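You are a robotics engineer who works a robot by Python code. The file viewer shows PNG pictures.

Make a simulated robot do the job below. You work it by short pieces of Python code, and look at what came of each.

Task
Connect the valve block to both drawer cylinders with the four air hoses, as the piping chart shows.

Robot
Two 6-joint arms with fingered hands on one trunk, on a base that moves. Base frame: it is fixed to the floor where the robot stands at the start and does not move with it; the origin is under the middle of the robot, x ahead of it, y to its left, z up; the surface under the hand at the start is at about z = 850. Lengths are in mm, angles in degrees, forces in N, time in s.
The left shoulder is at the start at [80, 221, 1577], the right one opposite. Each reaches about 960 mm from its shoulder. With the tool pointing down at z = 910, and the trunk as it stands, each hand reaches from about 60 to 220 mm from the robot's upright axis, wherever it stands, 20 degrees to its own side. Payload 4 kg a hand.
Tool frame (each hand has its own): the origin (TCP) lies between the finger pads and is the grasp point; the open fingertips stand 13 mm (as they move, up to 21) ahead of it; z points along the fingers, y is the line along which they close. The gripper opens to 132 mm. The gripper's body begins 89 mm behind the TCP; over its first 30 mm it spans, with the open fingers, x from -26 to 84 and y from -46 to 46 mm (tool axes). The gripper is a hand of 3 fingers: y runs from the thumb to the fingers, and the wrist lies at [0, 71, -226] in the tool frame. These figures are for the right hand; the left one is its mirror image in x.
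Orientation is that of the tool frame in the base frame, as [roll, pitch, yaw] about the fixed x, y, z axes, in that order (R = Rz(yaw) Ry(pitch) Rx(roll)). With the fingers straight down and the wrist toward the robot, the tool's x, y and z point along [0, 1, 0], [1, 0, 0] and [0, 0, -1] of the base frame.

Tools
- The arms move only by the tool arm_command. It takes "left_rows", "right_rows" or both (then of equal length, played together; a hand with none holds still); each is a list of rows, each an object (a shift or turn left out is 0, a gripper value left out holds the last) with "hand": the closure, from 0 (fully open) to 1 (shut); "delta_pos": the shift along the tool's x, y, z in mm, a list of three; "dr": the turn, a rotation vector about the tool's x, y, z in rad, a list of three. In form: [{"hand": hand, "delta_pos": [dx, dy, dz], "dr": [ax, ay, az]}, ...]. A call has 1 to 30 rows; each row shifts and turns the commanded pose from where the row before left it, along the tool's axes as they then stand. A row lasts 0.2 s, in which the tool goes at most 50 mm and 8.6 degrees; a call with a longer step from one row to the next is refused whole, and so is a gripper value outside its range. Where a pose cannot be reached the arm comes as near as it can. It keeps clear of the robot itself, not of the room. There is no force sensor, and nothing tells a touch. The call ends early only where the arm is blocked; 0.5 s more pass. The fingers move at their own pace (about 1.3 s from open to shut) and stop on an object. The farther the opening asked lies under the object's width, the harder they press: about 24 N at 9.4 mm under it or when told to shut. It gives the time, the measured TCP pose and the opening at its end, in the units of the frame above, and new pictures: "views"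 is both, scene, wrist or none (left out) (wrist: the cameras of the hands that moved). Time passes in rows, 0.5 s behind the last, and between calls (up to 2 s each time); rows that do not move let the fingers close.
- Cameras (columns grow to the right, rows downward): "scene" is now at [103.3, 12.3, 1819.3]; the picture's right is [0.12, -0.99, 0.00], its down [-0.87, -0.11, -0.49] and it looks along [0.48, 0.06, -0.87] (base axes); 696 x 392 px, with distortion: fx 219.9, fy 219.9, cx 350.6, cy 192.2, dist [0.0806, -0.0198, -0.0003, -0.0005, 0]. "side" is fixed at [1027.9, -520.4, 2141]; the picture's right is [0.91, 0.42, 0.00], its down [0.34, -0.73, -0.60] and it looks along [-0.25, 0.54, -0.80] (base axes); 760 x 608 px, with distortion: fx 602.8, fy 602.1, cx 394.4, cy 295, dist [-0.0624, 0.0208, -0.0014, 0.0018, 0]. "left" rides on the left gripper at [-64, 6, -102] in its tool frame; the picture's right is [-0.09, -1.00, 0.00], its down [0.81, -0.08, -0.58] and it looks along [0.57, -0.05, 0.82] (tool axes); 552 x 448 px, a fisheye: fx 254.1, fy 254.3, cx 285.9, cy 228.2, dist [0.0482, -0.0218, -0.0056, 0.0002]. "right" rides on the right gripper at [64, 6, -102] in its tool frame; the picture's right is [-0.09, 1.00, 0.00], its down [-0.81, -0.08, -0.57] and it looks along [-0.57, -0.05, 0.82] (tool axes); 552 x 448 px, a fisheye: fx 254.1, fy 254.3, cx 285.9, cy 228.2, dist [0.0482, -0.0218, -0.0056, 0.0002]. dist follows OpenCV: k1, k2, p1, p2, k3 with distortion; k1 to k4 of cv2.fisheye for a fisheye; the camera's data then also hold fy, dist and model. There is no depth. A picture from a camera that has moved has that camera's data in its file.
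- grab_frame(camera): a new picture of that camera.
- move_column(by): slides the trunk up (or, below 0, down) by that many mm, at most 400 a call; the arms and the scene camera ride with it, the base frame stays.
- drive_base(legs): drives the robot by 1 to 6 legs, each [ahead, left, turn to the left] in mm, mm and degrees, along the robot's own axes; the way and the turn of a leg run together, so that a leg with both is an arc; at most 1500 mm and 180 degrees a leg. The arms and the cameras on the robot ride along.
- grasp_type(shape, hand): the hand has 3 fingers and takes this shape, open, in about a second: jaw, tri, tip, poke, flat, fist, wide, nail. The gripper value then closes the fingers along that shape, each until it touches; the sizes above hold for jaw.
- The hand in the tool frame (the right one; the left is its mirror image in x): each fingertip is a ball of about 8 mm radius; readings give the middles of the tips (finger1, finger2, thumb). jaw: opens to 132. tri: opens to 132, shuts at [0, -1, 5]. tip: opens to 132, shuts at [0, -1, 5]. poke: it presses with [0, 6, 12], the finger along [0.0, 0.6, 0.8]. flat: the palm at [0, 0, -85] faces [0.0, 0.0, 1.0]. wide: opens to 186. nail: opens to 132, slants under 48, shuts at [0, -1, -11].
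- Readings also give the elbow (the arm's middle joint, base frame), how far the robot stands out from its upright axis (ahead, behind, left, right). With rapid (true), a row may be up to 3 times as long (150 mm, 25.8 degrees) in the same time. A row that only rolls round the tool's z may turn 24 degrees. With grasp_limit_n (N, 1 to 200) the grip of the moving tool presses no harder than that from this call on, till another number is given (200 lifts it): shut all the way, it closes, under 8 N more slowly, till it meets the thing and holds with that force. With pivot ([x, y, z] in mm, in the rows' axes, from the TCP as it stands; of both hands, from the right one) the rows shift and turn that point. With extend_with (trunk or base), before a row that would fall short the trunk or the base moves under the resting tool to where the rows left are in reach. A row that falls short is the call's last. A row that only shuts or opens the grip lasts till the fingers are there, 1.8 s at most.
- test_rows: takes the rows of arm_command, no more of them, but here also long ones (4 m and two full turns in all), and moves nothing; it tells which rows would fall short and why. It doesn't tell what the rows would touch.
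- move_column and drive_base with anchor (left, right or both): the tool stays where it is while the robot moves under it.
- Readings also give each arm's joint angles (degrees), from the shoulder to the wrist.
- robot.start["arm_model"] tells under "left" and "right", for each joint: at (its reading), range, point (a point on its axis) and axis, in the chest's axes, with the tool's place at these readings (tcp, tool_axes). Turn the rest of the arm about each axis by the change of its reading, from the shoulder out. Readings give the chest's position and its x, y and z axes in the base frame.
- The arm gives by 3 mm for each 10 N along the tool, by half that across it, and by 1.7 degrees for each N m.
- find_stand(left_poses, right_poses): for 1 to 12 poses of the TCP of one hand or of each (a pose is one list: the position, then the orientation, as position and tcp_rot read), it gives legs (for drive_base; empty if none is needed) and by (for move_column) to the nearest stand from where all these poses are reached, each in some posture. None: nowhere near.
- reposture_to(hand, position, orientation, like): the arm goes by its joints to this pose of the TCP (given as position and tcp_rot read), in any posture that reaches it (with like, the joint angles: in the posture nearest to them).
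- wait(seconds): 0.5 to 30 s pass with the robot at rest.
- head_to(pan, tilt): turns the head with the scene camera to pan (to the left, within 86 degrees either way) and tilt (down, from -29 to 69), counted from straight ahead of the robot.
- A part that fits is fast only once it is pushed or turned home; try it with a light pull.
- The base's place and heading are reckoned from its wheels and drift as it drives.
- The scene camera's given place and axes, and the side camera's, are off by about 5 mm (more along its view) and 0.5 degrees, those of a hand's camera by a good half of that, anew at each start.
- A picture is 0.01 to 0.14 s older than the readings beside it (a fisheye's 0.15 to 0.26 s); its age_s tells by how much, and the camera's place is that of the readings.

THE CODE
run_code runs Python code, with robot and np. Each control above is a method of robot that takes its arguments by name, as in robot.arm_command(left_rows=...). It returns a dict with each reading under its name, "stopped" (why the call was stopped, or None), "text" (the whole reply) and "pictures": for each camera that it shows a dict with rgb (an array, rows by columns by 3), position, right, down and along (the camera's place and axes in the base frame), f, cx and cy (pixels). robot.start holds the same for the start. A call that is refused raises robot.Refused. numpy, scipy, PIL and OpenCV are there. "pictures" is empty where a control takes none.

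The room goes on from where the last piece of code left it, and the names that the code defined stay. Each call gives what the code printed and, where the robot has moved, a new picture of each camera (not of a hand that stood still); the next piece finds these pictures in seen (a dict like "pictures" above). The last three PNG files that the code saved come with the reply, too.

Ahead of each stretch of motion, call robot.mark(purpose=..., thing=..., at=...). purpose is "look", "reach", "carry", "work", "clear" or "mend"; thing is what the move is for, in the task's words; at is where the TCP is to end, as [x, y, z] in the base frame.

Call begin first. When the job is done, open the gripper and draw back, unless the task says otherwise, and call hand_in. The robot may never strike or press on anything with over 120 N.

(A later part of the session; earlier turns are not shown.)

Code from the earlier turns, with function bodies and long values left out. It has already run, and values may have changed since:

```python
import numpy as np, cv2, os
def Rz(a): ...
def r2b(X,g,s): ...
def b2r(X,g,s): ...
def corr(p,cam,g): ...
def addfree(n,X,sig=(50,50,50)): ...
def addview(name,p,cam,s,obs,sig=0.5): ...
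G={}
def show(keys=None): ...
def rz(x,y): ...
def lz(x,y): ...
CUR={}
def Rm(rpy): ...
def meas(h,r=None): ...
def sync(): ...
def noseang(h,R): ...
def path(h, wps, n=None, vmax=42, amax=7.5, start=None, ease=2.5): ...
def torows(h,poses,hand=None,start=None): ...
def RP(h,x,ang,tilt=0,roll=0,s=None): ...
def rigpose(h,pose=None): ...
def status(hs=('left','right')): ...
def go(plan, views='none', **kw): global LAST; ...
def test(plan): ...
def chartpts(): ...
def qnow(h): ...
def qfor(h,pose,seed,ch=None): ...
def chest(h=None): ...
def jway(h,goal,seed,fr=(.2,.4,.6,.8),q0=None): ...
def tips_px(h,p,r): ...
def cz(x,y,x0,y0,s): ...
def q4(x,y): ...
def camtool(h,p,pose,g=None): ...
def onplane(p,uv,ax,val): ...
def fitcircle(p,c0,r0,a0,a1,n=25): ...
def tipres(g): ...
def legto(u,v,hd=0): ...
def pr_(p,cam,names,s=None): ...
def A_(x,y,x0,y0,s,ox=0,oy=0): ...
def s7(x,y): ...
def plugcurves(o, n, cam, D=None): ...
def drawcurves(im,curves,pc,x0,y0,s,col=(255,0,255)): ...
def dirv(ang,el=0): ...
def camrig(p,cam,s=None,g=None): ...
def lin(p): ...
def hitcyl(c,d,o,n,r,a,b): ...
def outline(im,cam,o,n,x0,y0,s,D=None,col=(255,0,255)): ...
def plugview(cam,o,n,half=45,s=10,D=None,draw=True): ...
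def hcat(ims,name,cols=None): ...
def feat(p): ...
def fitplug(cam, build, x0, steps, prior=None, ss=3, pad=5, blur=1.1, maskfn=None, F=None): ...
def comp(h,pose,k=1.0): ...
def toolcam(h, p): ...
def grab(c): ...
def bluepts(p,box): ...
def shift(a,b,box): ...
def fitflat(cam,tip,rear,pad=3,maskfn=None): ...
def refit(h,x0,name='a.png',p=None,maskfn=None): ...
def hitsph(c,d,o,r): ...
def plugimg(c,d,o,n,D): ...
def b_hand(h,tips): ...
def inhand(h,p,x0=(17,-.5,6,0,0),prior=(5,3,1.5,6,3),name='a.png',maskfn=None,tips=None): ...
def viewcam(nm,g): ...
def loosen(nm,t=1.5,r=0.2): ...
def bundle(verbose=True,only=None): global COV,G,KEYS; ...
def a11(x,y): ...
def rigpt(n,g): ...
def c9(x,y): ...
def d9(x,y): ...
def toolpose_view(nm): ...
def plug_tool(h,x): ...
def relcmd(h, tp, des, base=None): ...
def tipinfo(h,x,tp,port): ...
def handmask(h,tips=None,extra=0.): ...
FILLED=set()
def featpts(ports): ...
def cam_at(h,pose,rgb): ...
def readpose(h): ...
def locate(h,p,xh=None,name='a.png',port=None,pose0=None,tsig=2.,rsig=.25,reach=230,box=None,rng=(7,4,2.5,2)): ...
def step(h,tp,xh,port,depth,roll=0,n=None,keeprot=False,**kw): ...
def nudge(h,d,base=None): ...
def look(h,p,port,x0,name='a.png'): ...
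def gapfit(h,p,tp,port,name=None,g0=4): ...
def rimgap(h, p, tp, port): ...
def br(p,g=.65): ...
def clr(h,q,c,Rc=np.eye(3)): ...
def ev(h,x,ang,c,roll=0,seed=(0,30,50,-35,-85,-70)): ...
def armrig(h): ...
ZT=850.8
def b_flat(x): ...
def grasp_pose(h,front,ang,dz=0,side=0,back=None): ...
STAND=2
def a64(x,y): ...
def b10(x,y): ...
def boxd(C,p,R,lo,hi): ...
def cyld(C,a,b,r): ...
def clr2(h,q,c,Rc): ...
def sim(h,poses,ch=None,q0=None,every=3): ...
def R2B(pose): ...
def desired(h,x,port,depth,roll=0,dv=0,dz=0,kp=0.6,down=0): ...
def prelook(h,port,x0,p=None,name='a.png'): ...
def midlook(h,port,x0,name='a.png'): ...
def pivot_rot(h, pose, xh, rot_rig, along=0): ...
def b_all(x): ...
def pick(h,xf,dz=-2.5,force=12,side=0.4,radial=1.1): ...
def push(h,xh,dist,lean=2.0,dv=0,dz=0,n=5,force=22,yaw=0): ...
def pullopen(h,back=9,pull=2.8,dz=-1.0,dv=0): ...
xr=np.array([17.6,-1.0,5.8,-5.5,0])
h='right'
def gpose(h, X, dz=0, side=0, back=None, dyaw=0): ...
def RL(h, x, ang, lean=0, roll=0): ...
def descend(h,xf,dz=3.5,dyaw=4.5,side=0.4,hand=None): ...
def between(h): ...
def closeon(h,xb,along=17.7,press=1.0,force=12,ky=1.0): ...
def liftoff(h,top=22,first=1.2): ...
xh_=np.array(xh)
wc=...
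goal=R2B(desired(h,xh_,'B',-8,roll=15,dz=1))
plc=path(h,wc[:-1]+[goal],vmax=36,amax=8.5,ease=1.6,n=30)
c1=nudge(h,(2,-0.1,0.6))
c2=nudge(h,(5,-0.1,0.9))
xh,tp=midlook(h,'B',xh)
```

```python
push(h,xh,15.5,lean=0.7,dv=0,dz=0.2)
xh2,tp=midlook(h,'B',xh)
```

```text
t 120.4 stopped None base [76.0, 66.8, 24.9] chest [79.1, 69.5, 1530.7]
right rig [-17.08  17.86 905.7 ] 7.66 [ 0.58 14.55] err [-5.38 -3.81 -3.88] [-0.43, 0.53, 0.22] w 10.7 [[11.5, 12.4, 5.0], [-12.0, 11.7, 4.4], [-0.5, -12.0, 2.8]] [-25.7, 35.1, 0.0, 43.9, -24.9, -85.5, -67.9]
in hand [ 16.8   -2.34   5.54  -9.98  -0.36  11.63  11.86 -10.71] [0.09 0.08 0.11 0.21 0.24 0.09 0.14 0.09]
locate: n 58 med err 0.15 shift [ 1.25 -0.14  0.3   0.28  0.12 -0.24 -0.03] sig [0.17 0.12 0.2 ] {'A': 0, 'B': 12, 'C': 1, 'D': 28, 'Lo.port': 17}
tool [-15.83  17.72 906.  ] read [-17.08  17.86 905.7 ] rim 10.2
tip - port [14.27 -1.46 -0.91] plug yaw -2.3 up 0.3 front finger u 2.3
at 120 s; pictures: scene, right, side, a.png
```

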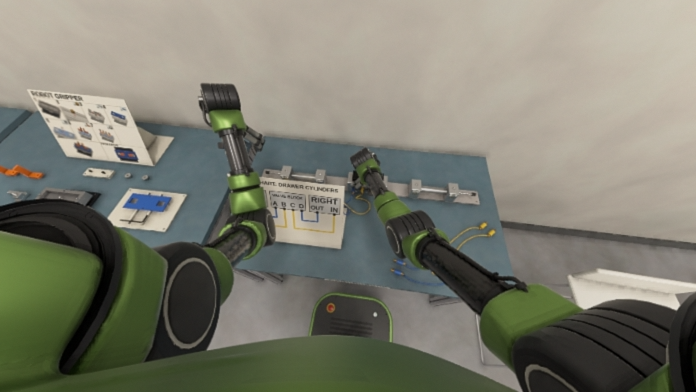

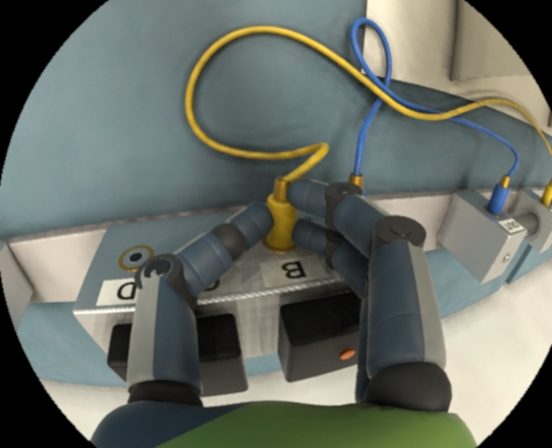

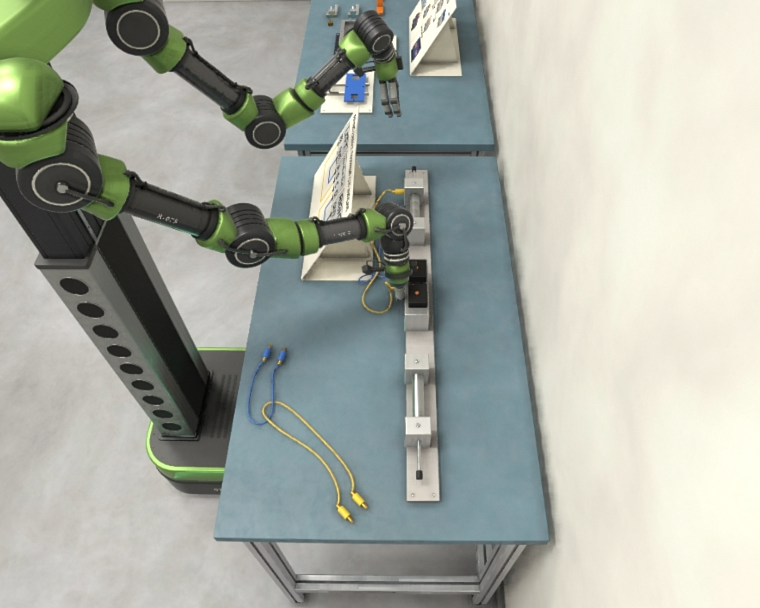

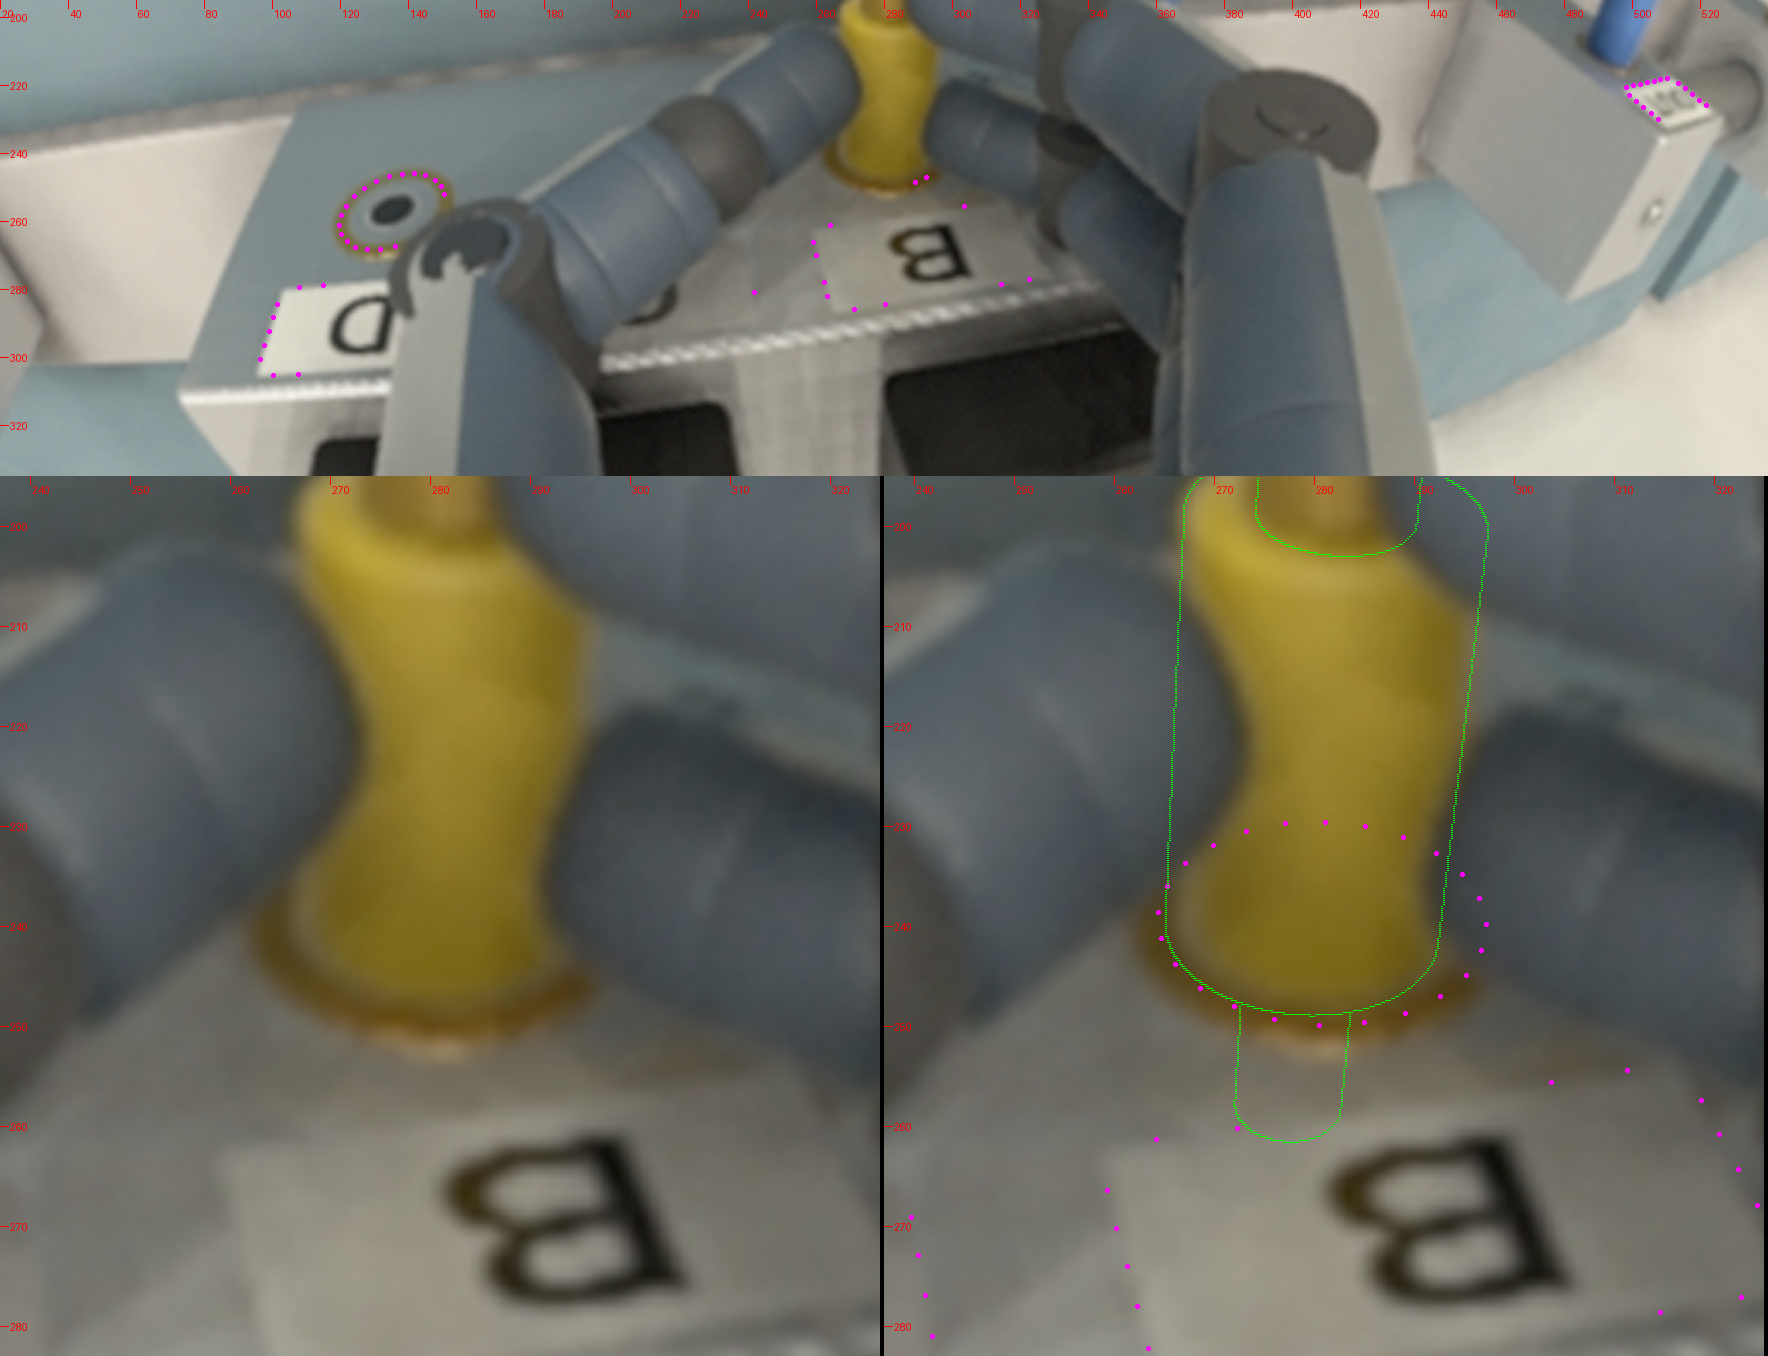

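```python
def pullopen(h,back=9,pull=2.8,dz=-1.0,dv=0,op=0.8):
    c0=CUR[h]
    a=nudge(h,(-back/2,dv/2,dz/2),c0);b=nudge(h,(-back,dv,dz),c0);c=nudge(h,(-back-pull,dv,dz),c0)
    go({h:([a,b,c,c],[1.0,None,None,None])},grasp_limit_n=14)
    p=grab(h)
    go({h:([c],[op])})
    return p
robot.mark(purpose='work',thing='light pull on the yellow plug in port B',at=[float(x) for x in nudge(h,(-10,0,-1))[0]])
pp=pullopen(h,back=7.5,dz=-1.5,dv=-0.3,op=0.82)
FILLED.add('B')
p=grab(h);tp=locate(h,p,None,port='B',name='a.png')
```

```text
t 121.3 stopped None base [76.4, 67.0, 24.9] chest [82.6, 72.0, 1530.0]
right rig [-17.21  17.82 906.4 ] 7.36 [ 1.12 14.71] err [ 3.71  0.74 -1.68] [-0.07, 0.16, -0.08] w 10.6 [[11.5, 12.4, 5.0], [-12.0, 11.7, 4.4], [-0.5, -12.0, 2.8]] [-25.9, 33.3, 0.0, 47.3, -25.0, -86.5, -67.9]
t 122.5 stopped None base [76.1, 66.8, 24.9] chest [82.4, 71.8, 1530.0]
right rig [-19.31  15.93 905.2 ] 7.36 [ 1.12 14.71] err [ 2.61 -1.86 -2.88] [-0.07, 0.16, -0.08] w 24.0 [[11.7, 19.9, 4.9], [-11.5, 19.5, 4.7], [0.0, -20.7, 3.3]] [-26.0, 33.1, 0.0, 47.4, -25.0, -86.4, -67.8]
locate: n 59 med err 0.18 shift [ 0.96  1.45 -0.13  0.17 -0.02 -0.06 -0.05] sig [0.15 0.09 0.18] {'A': 0, 'B': 15, 'C': 7, 'D': 20, 'Lo.port': 17}
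at 122 s; pictures: scene, right, side, a.png
```

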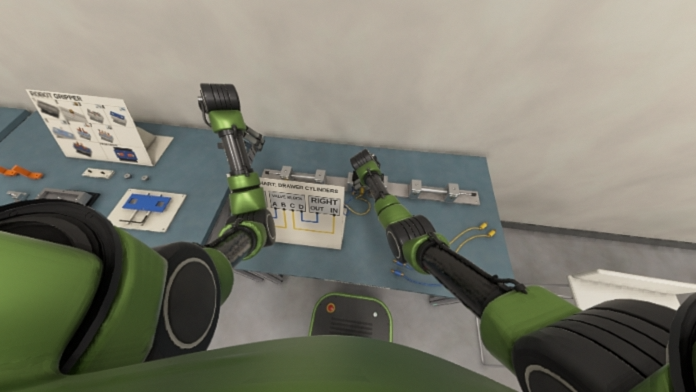

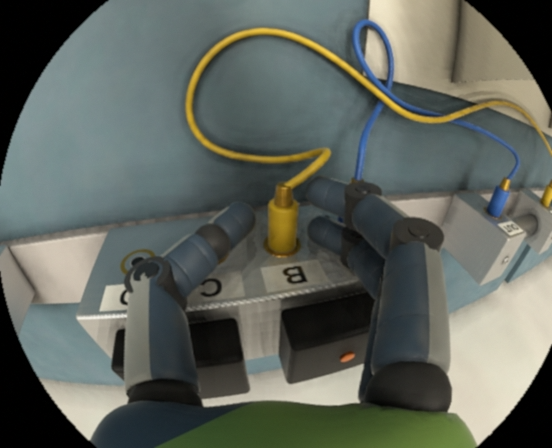

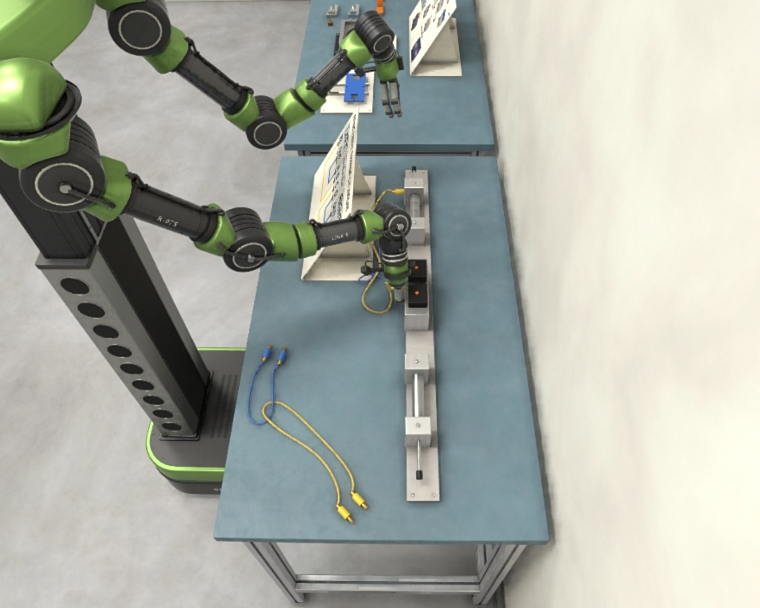

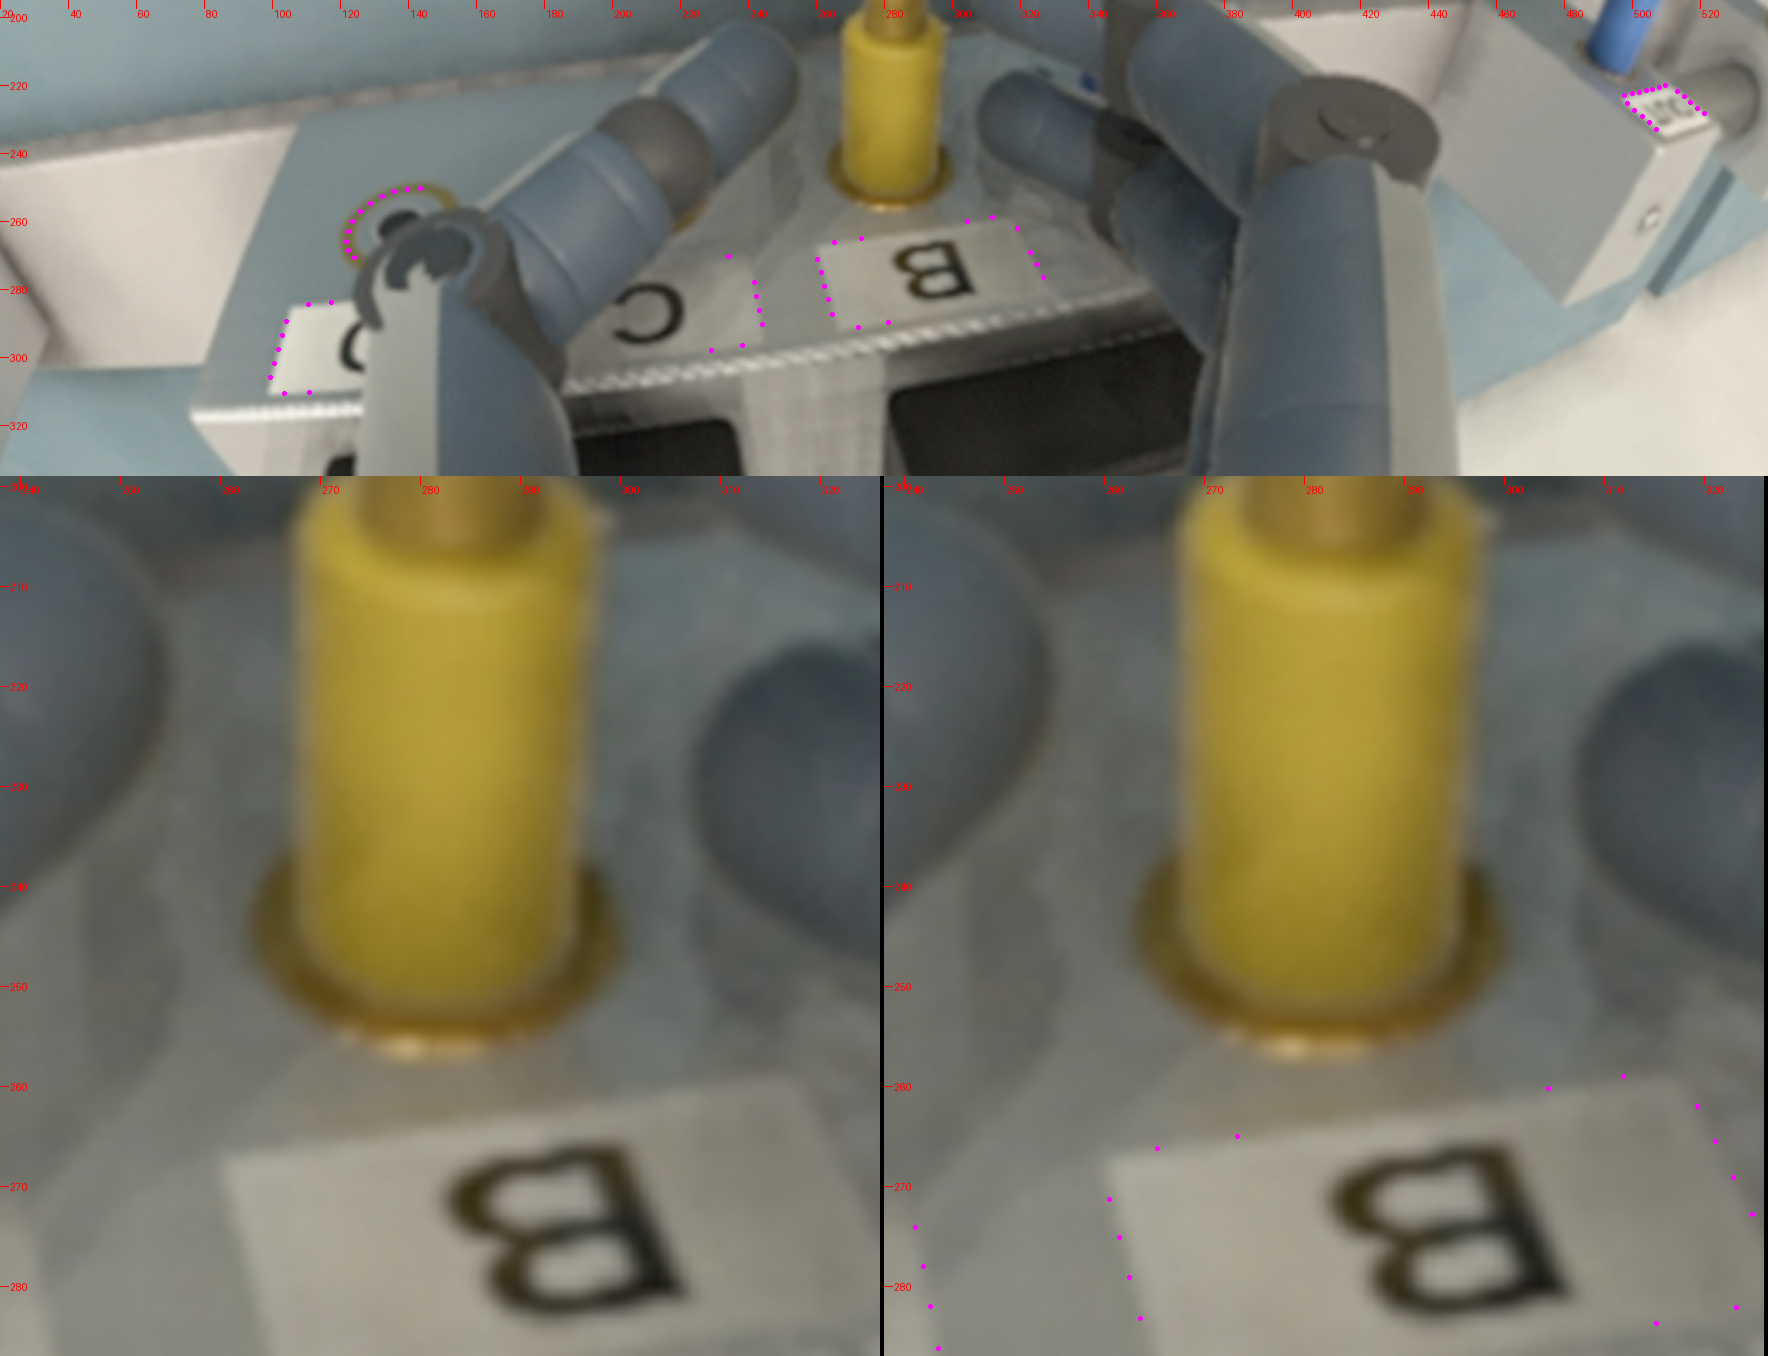

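```python
def leave(h,d1=22,d2=55,back=(3,10)):
    p,R=CUR[h];Q=Rz(G[f'a{STAND}']);return [(p-R[:,2]*d1-Q@[back[0],0,0],R),(p-R[:,2]*d2-Q@[back[1],0,0],R)]
Y2A=np.array([-90.2,-525.4,-46.5]);g0=gpose(h,Y2A,dz=32,dyaw=4.5)
w=leave(h)+[RP(h,(-62,-110,972),-3,0,11),RP(h,(-92,-350,955),-26,0,5),RP(h,(-102,-490,918),-40,0,0),g0]
pl=path(h,w,vmax=44,ease=2.5);print(len(pl));sim(h,pl,every=1);test({h:(pl,)})
```

```text
16
0 [-23.  16. 920.] [-26.  31.  53. -25. -90. -69.] err 0.0 chart wr 64
1 [-28.   9. 949.] [-26.  29.  62. -25. -96. -72.] err 0.0 chart wr 77
2 [-41. -22. 967.] [ -24.   25.   70.  -26. -102.  -74.] err 0.0 chart hand 94
3 [-51. -63. 971.] [ -20.   22.   76.  -27. -105.  -76.] err 0.0 chart hand 122
4 [ -61. -104.  972.] [ -17.   20.   80.  -29. -107.  -78.] err 0.0 chart hand 155
5 [ -69. -146.  971.] [ -13.   17.   83.  -30. -109.  -79.] err 0.0 chart wr 184
6 [ -75. -188.  970.] [  -8.   16.   85.  -31. -109.  -79.] err 0.0 chart wr 213
7 [ -80. -230.  967.] [  -4.   15.   86.  -32. -109.  -80.] err 0.0 chart wr 245
8 [ -85. -272.  963.] [   1.   15.   85.  -33. -108.  -81.] err 0.0 chart wr 278
9 [ -89. -314.  959.] [   6.   15.   84.  -34. -107.  -81.] err 0.0 chart wr 313
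10 [ -93. -357.  954.] [  10.   16.   82.  -35. -106.  -81.] err 0.0 chart elb 333
11 [ -96. -398.  947.] [  15.   18.   78.  -36. -104.  -80.] err 0.0 chart elb 350
12 [ -99. -440.  937.] [  19.   20.   72.  -37. -102.  -79.] err 0.0 chart elb 369
13 [-102. -480.  923.] [ 23.  24.  64. -38. -99. -76.] err 0.0 chart elb 388
14 [-102. -504.  906.] [ 25.  27.  56. -38. -95. -73.] err 0.0 chart elb 401
15 [-103. -512.  897.] [ 26.  28.  52. -38. -93. -71.] err 0.0 chart elb 406
every row is in reach
right fingertips at the last pose, as now bent (base frame): [[765.0, -149.0, 888.0], [788.0, -156.0, 888.0], [765.0, -191.0, 889.0]]
at 122 s; pictures: scene, side
```

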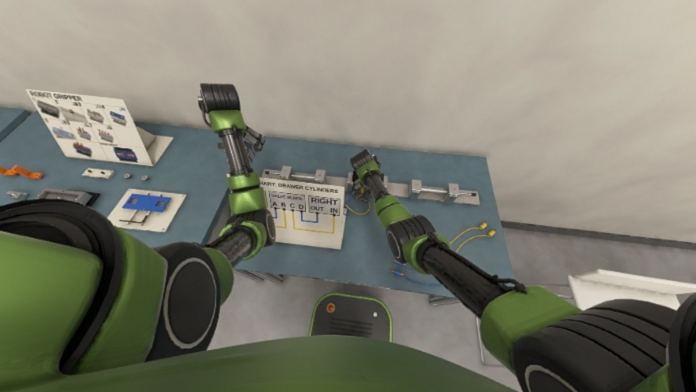

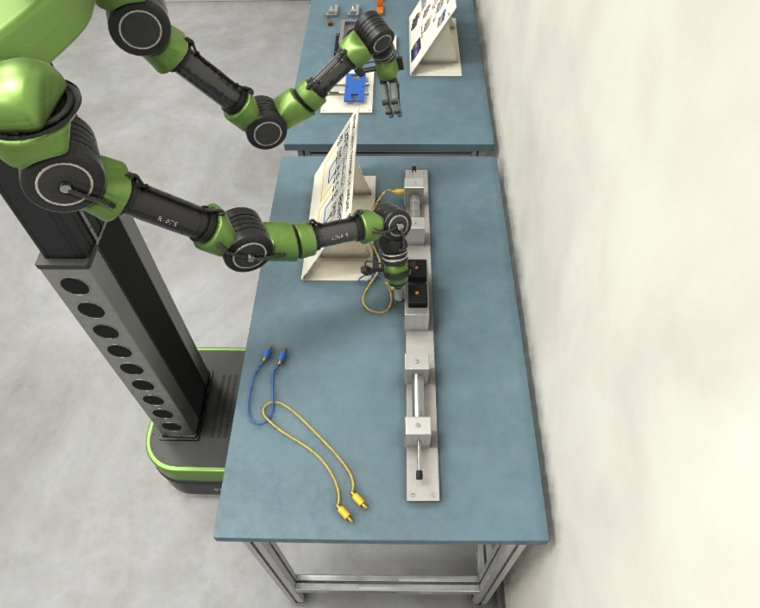

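```python
robot.mark(purpose='reach',thing='plug of the second yellow air hose (for port C)',at=[float(x) for x in gpose(h,Y2A)[0]])
go({h:(pl,)})
xf=refit(h,Y2A,p=grab(h))
```

```text
t 126.6 stopped None base [76.2, 66.8, 24.9] chest [83.9, 69.6, 1530.1]
right rig [-104.52 -513.53  892.7 ] -42.14 [-0.23  0.34] err [-1.24 -1.89 -4.1 ] [0.21, 0.35, -0.14] w 23.6 [[11.7, 19.9, 4.9], [-11.5, 19.5, 4.7], [0.0, -20.7, 3.3]] [26.0, 29.1, 0.0, 50.3, -37.9, -92.1, -71.1]
flat [ -88.93 -525.89  -46.04] [0.05 0.05 0.11]
at 127 s; pictures: scene, right, side, a.png
```

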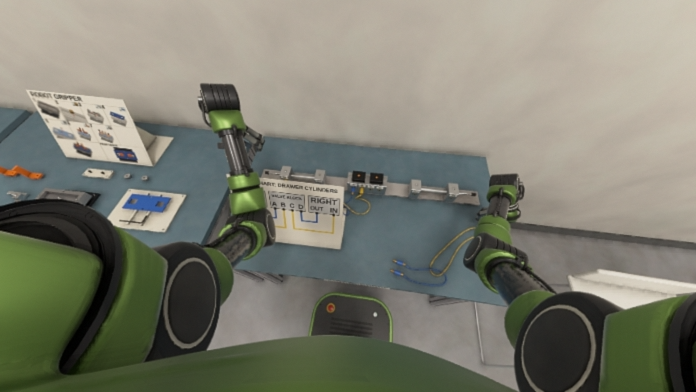

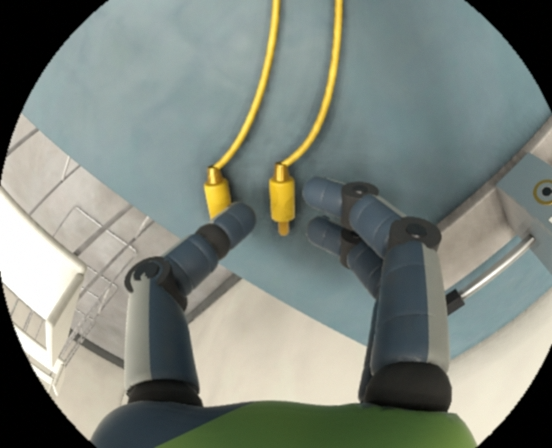

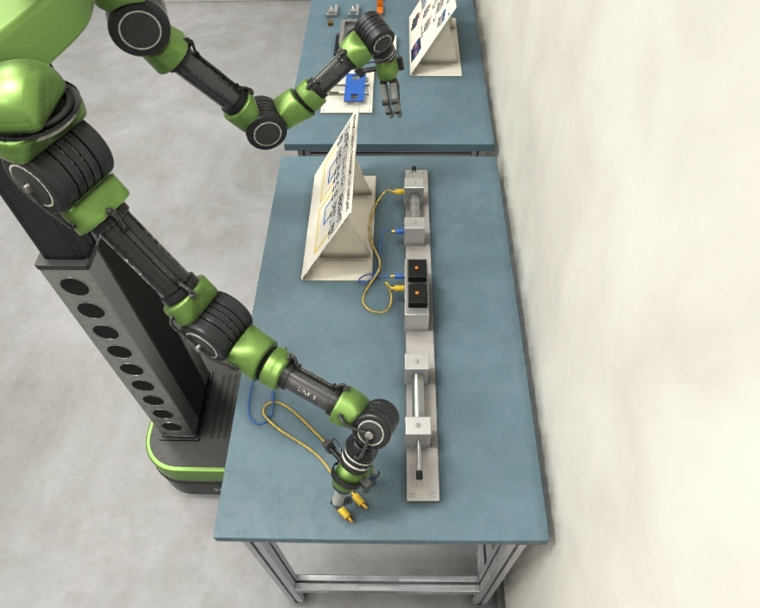

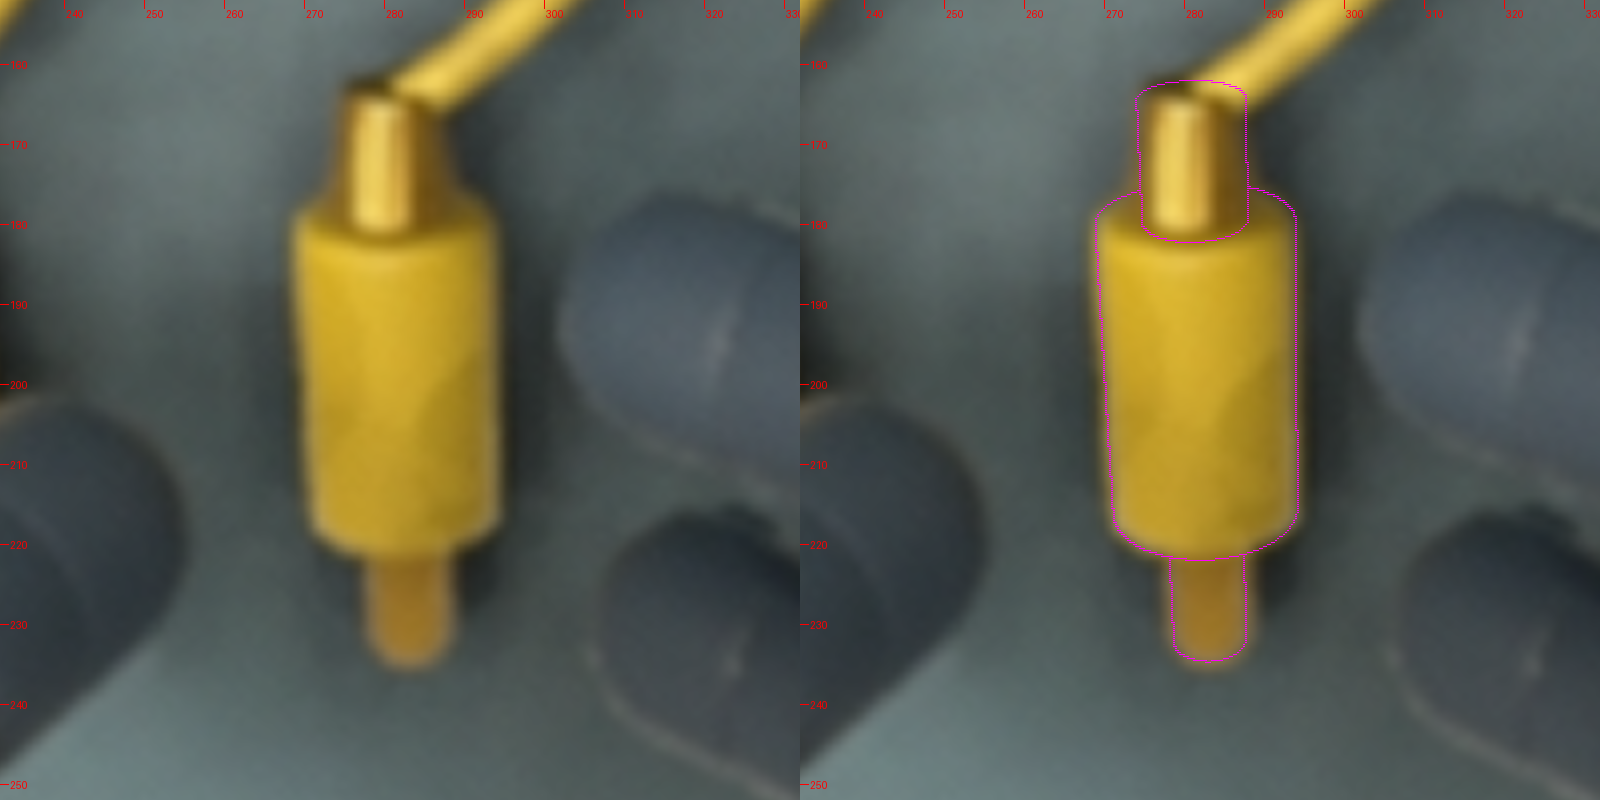

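```python
xb=descend(h,xf,side=0.8);print('z0',readpose(h)[0][2]-(ZT+7.5))
```

```text
aim [-100.9  -512.34  868.3 ]
t 127.7 stopped None base [76.2, 66.8, 24.9] chest [83.9, 69.7, 1530.1]
right rig [-100.36 -511.95  866.9 ] -41.54 [-0.42 -0.03] err [-0.79 -1.12 -5.09] [-0.01, 0.69, -0.13] w 23.6 [[11.7, 19.9, 4.9], [-11.5, 19.5, 4.7], [0.0, -20.7, 3.3]] [25.6, 31.5, 0.0, 41.8, -38.4, -87.2, -67.2]
in hand [ 19.19  -3.76  12.73  -4.36   0.15  19.9   19.5  -20.7 ] [0.12 0.04 0.17 0.11 0.33 1.   1.   1.  ]
z0 8.600000000000023
at 128 s; pictures: scene, right, side, a.png
```

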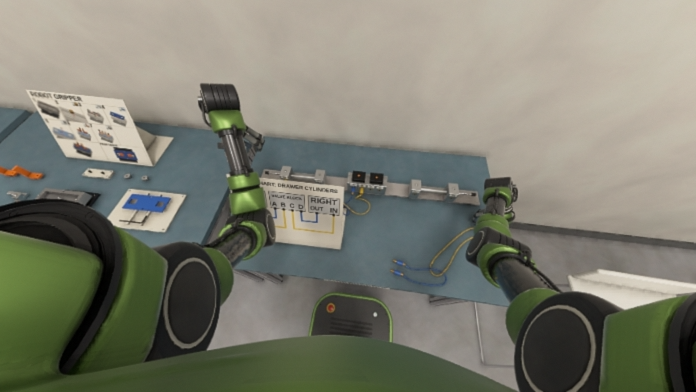

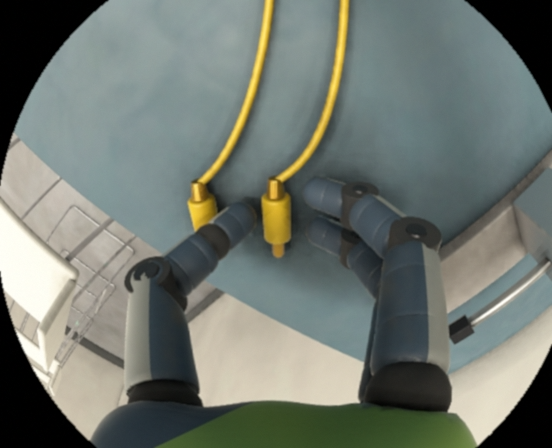

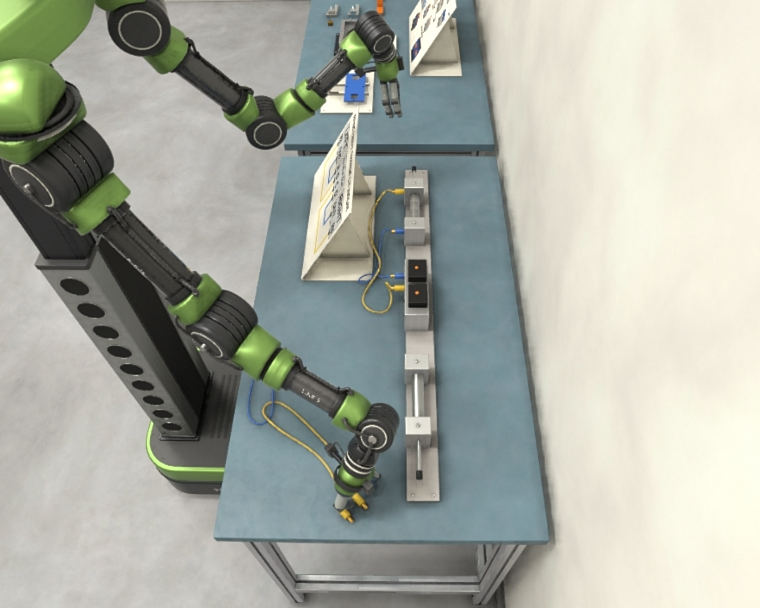

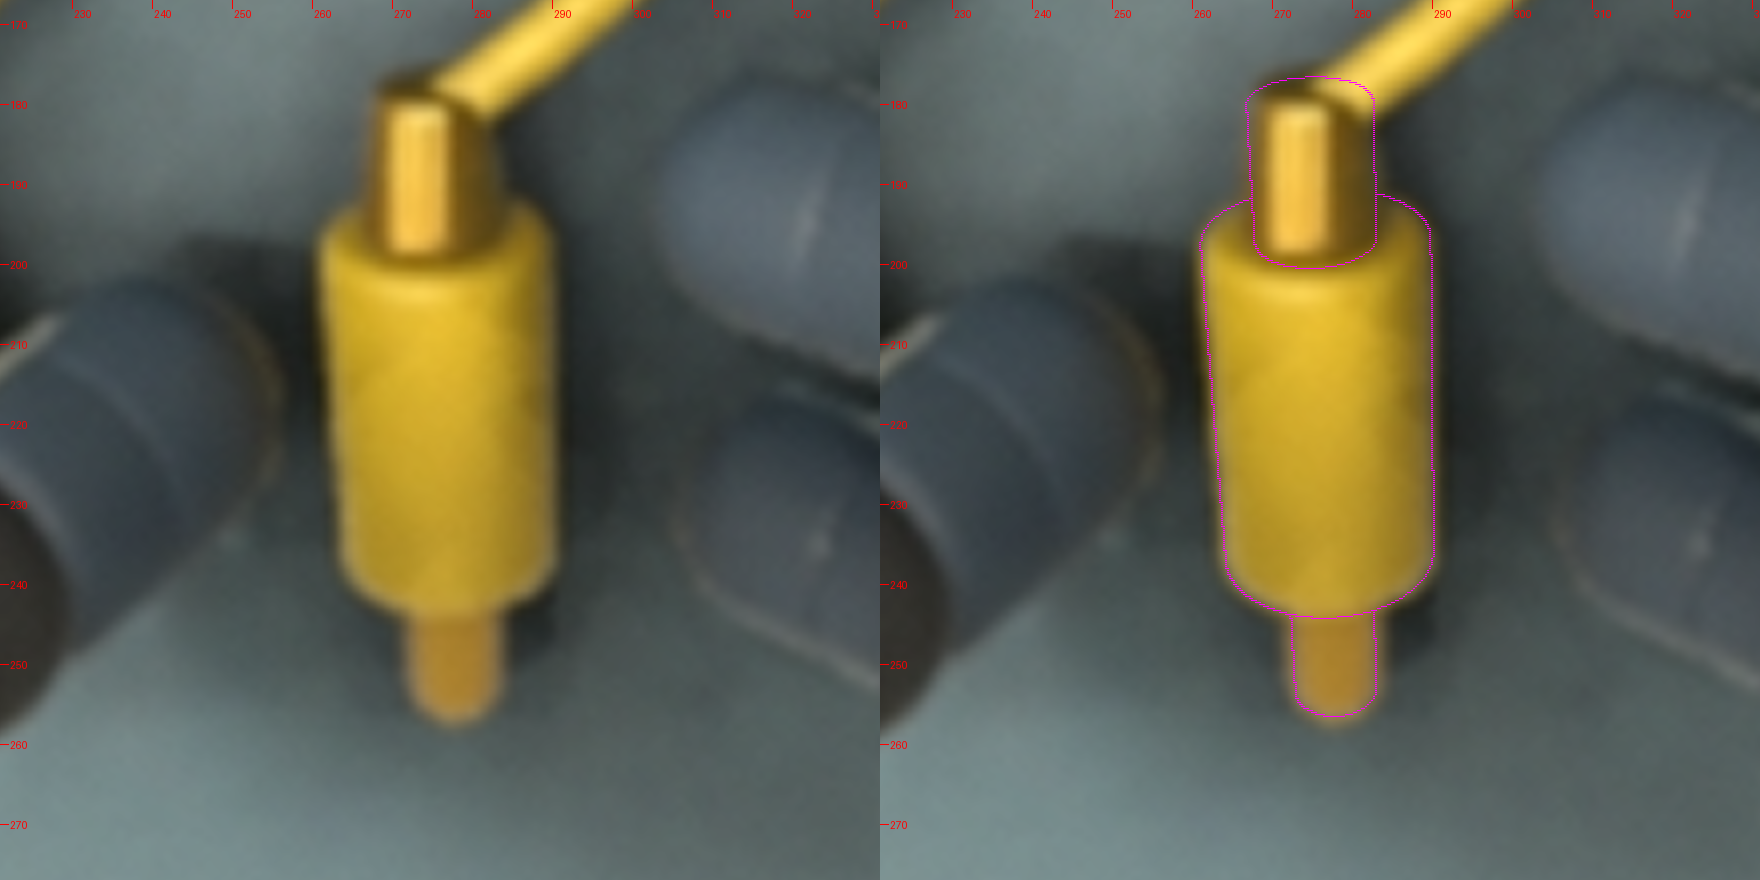

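```python
def closelift(h,xb,along=18.5,press=0.8,force=12,ky=0.75,top=22,zc=7.2,dest=None,thing=''):
    sg=1 if h=='left' else -1;p,R=CUR[h]
    d=R@np.array([sg*(xb[0]-along),ky*(xb[1]+1.2),0]);d[2]=0;dz=np.array([0,0,-(xb[2]-zc+press)])
    a=(p+d+0.3*dz,R);b=(p+d+dz,R)
    go({h:([a,b,b,b],[None,None,None,1.0])},grasp_limit_n=force)
    x_=inhand(h,grab(h),x0=(17.7,-1,6.5,-5,0),name='b.png')
    if not(16.8<x_[0]-0.6*(x_[2]-7.2)<19.8 and x_[2]<8.6): print('check the grip');return x_
    robot.mark(purpose='carry',thing=thing,at=[float(x) for x in dest])
    return liftoff(h,top,first=1.0)
goal=R2B(desired(h,xr,'C',-7,roll=15,dz=1))
xh=closelift(h,xb,dest=goal[0],thing='second yellow air hose plug to port C')
```

```text
t 129.3 stopped None base [76.2, 66.8, 24.9] chest [81.9, 70.5, 1530.0]
right rig [-101.73 -514.4   865.1 ] -41.64 [-0.18 -0.51] err [-1.12 -1.88 -0.56] [-0.34, 0.27, -0.23] w 8.8 [[12.3, 12.2, 5.9], [-12.1, 12.9, 6.5], [-0.5, -16.3, 5.5]] [25.7, 32.6, 0.0, 39.0, -38.8, -85.8, -66.1]
in hand [ 17.35  -1.61   8.04  -4.5    0.31  14.17  13.97 -17.5 ] [0.16 0.04 0.21 0.13 0.51 0.1  0.15 0.52]
t 131.0 stopped None base [76.2, 66.8, 24.9] chest [82.8, 70.8, 1529.9]
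right rig [-101.   -514.74  883.6 ] -41.64 [-0.21 -0.08] err [-0.32 -1.88 -4.06] [0.03, 0.47, -0.23] w 10.8 [[11.5, 11.8, 5.3], [-11.6, 11.7, 4.4], [0.1, -14.0, 3.1]] [25.8, 30.3, 0.0, 46.5, -38.4, -89.7, -69.5]
in hand [ 16.44  -1.61   6.17  -7.24   2.73  11.72  12.1  -13.75] [0.09 0.04 0.12 0.13 0.32 0.12 0.14 0.09]
at 131 s; pictures: scene, right, side, b.png, a.png
```

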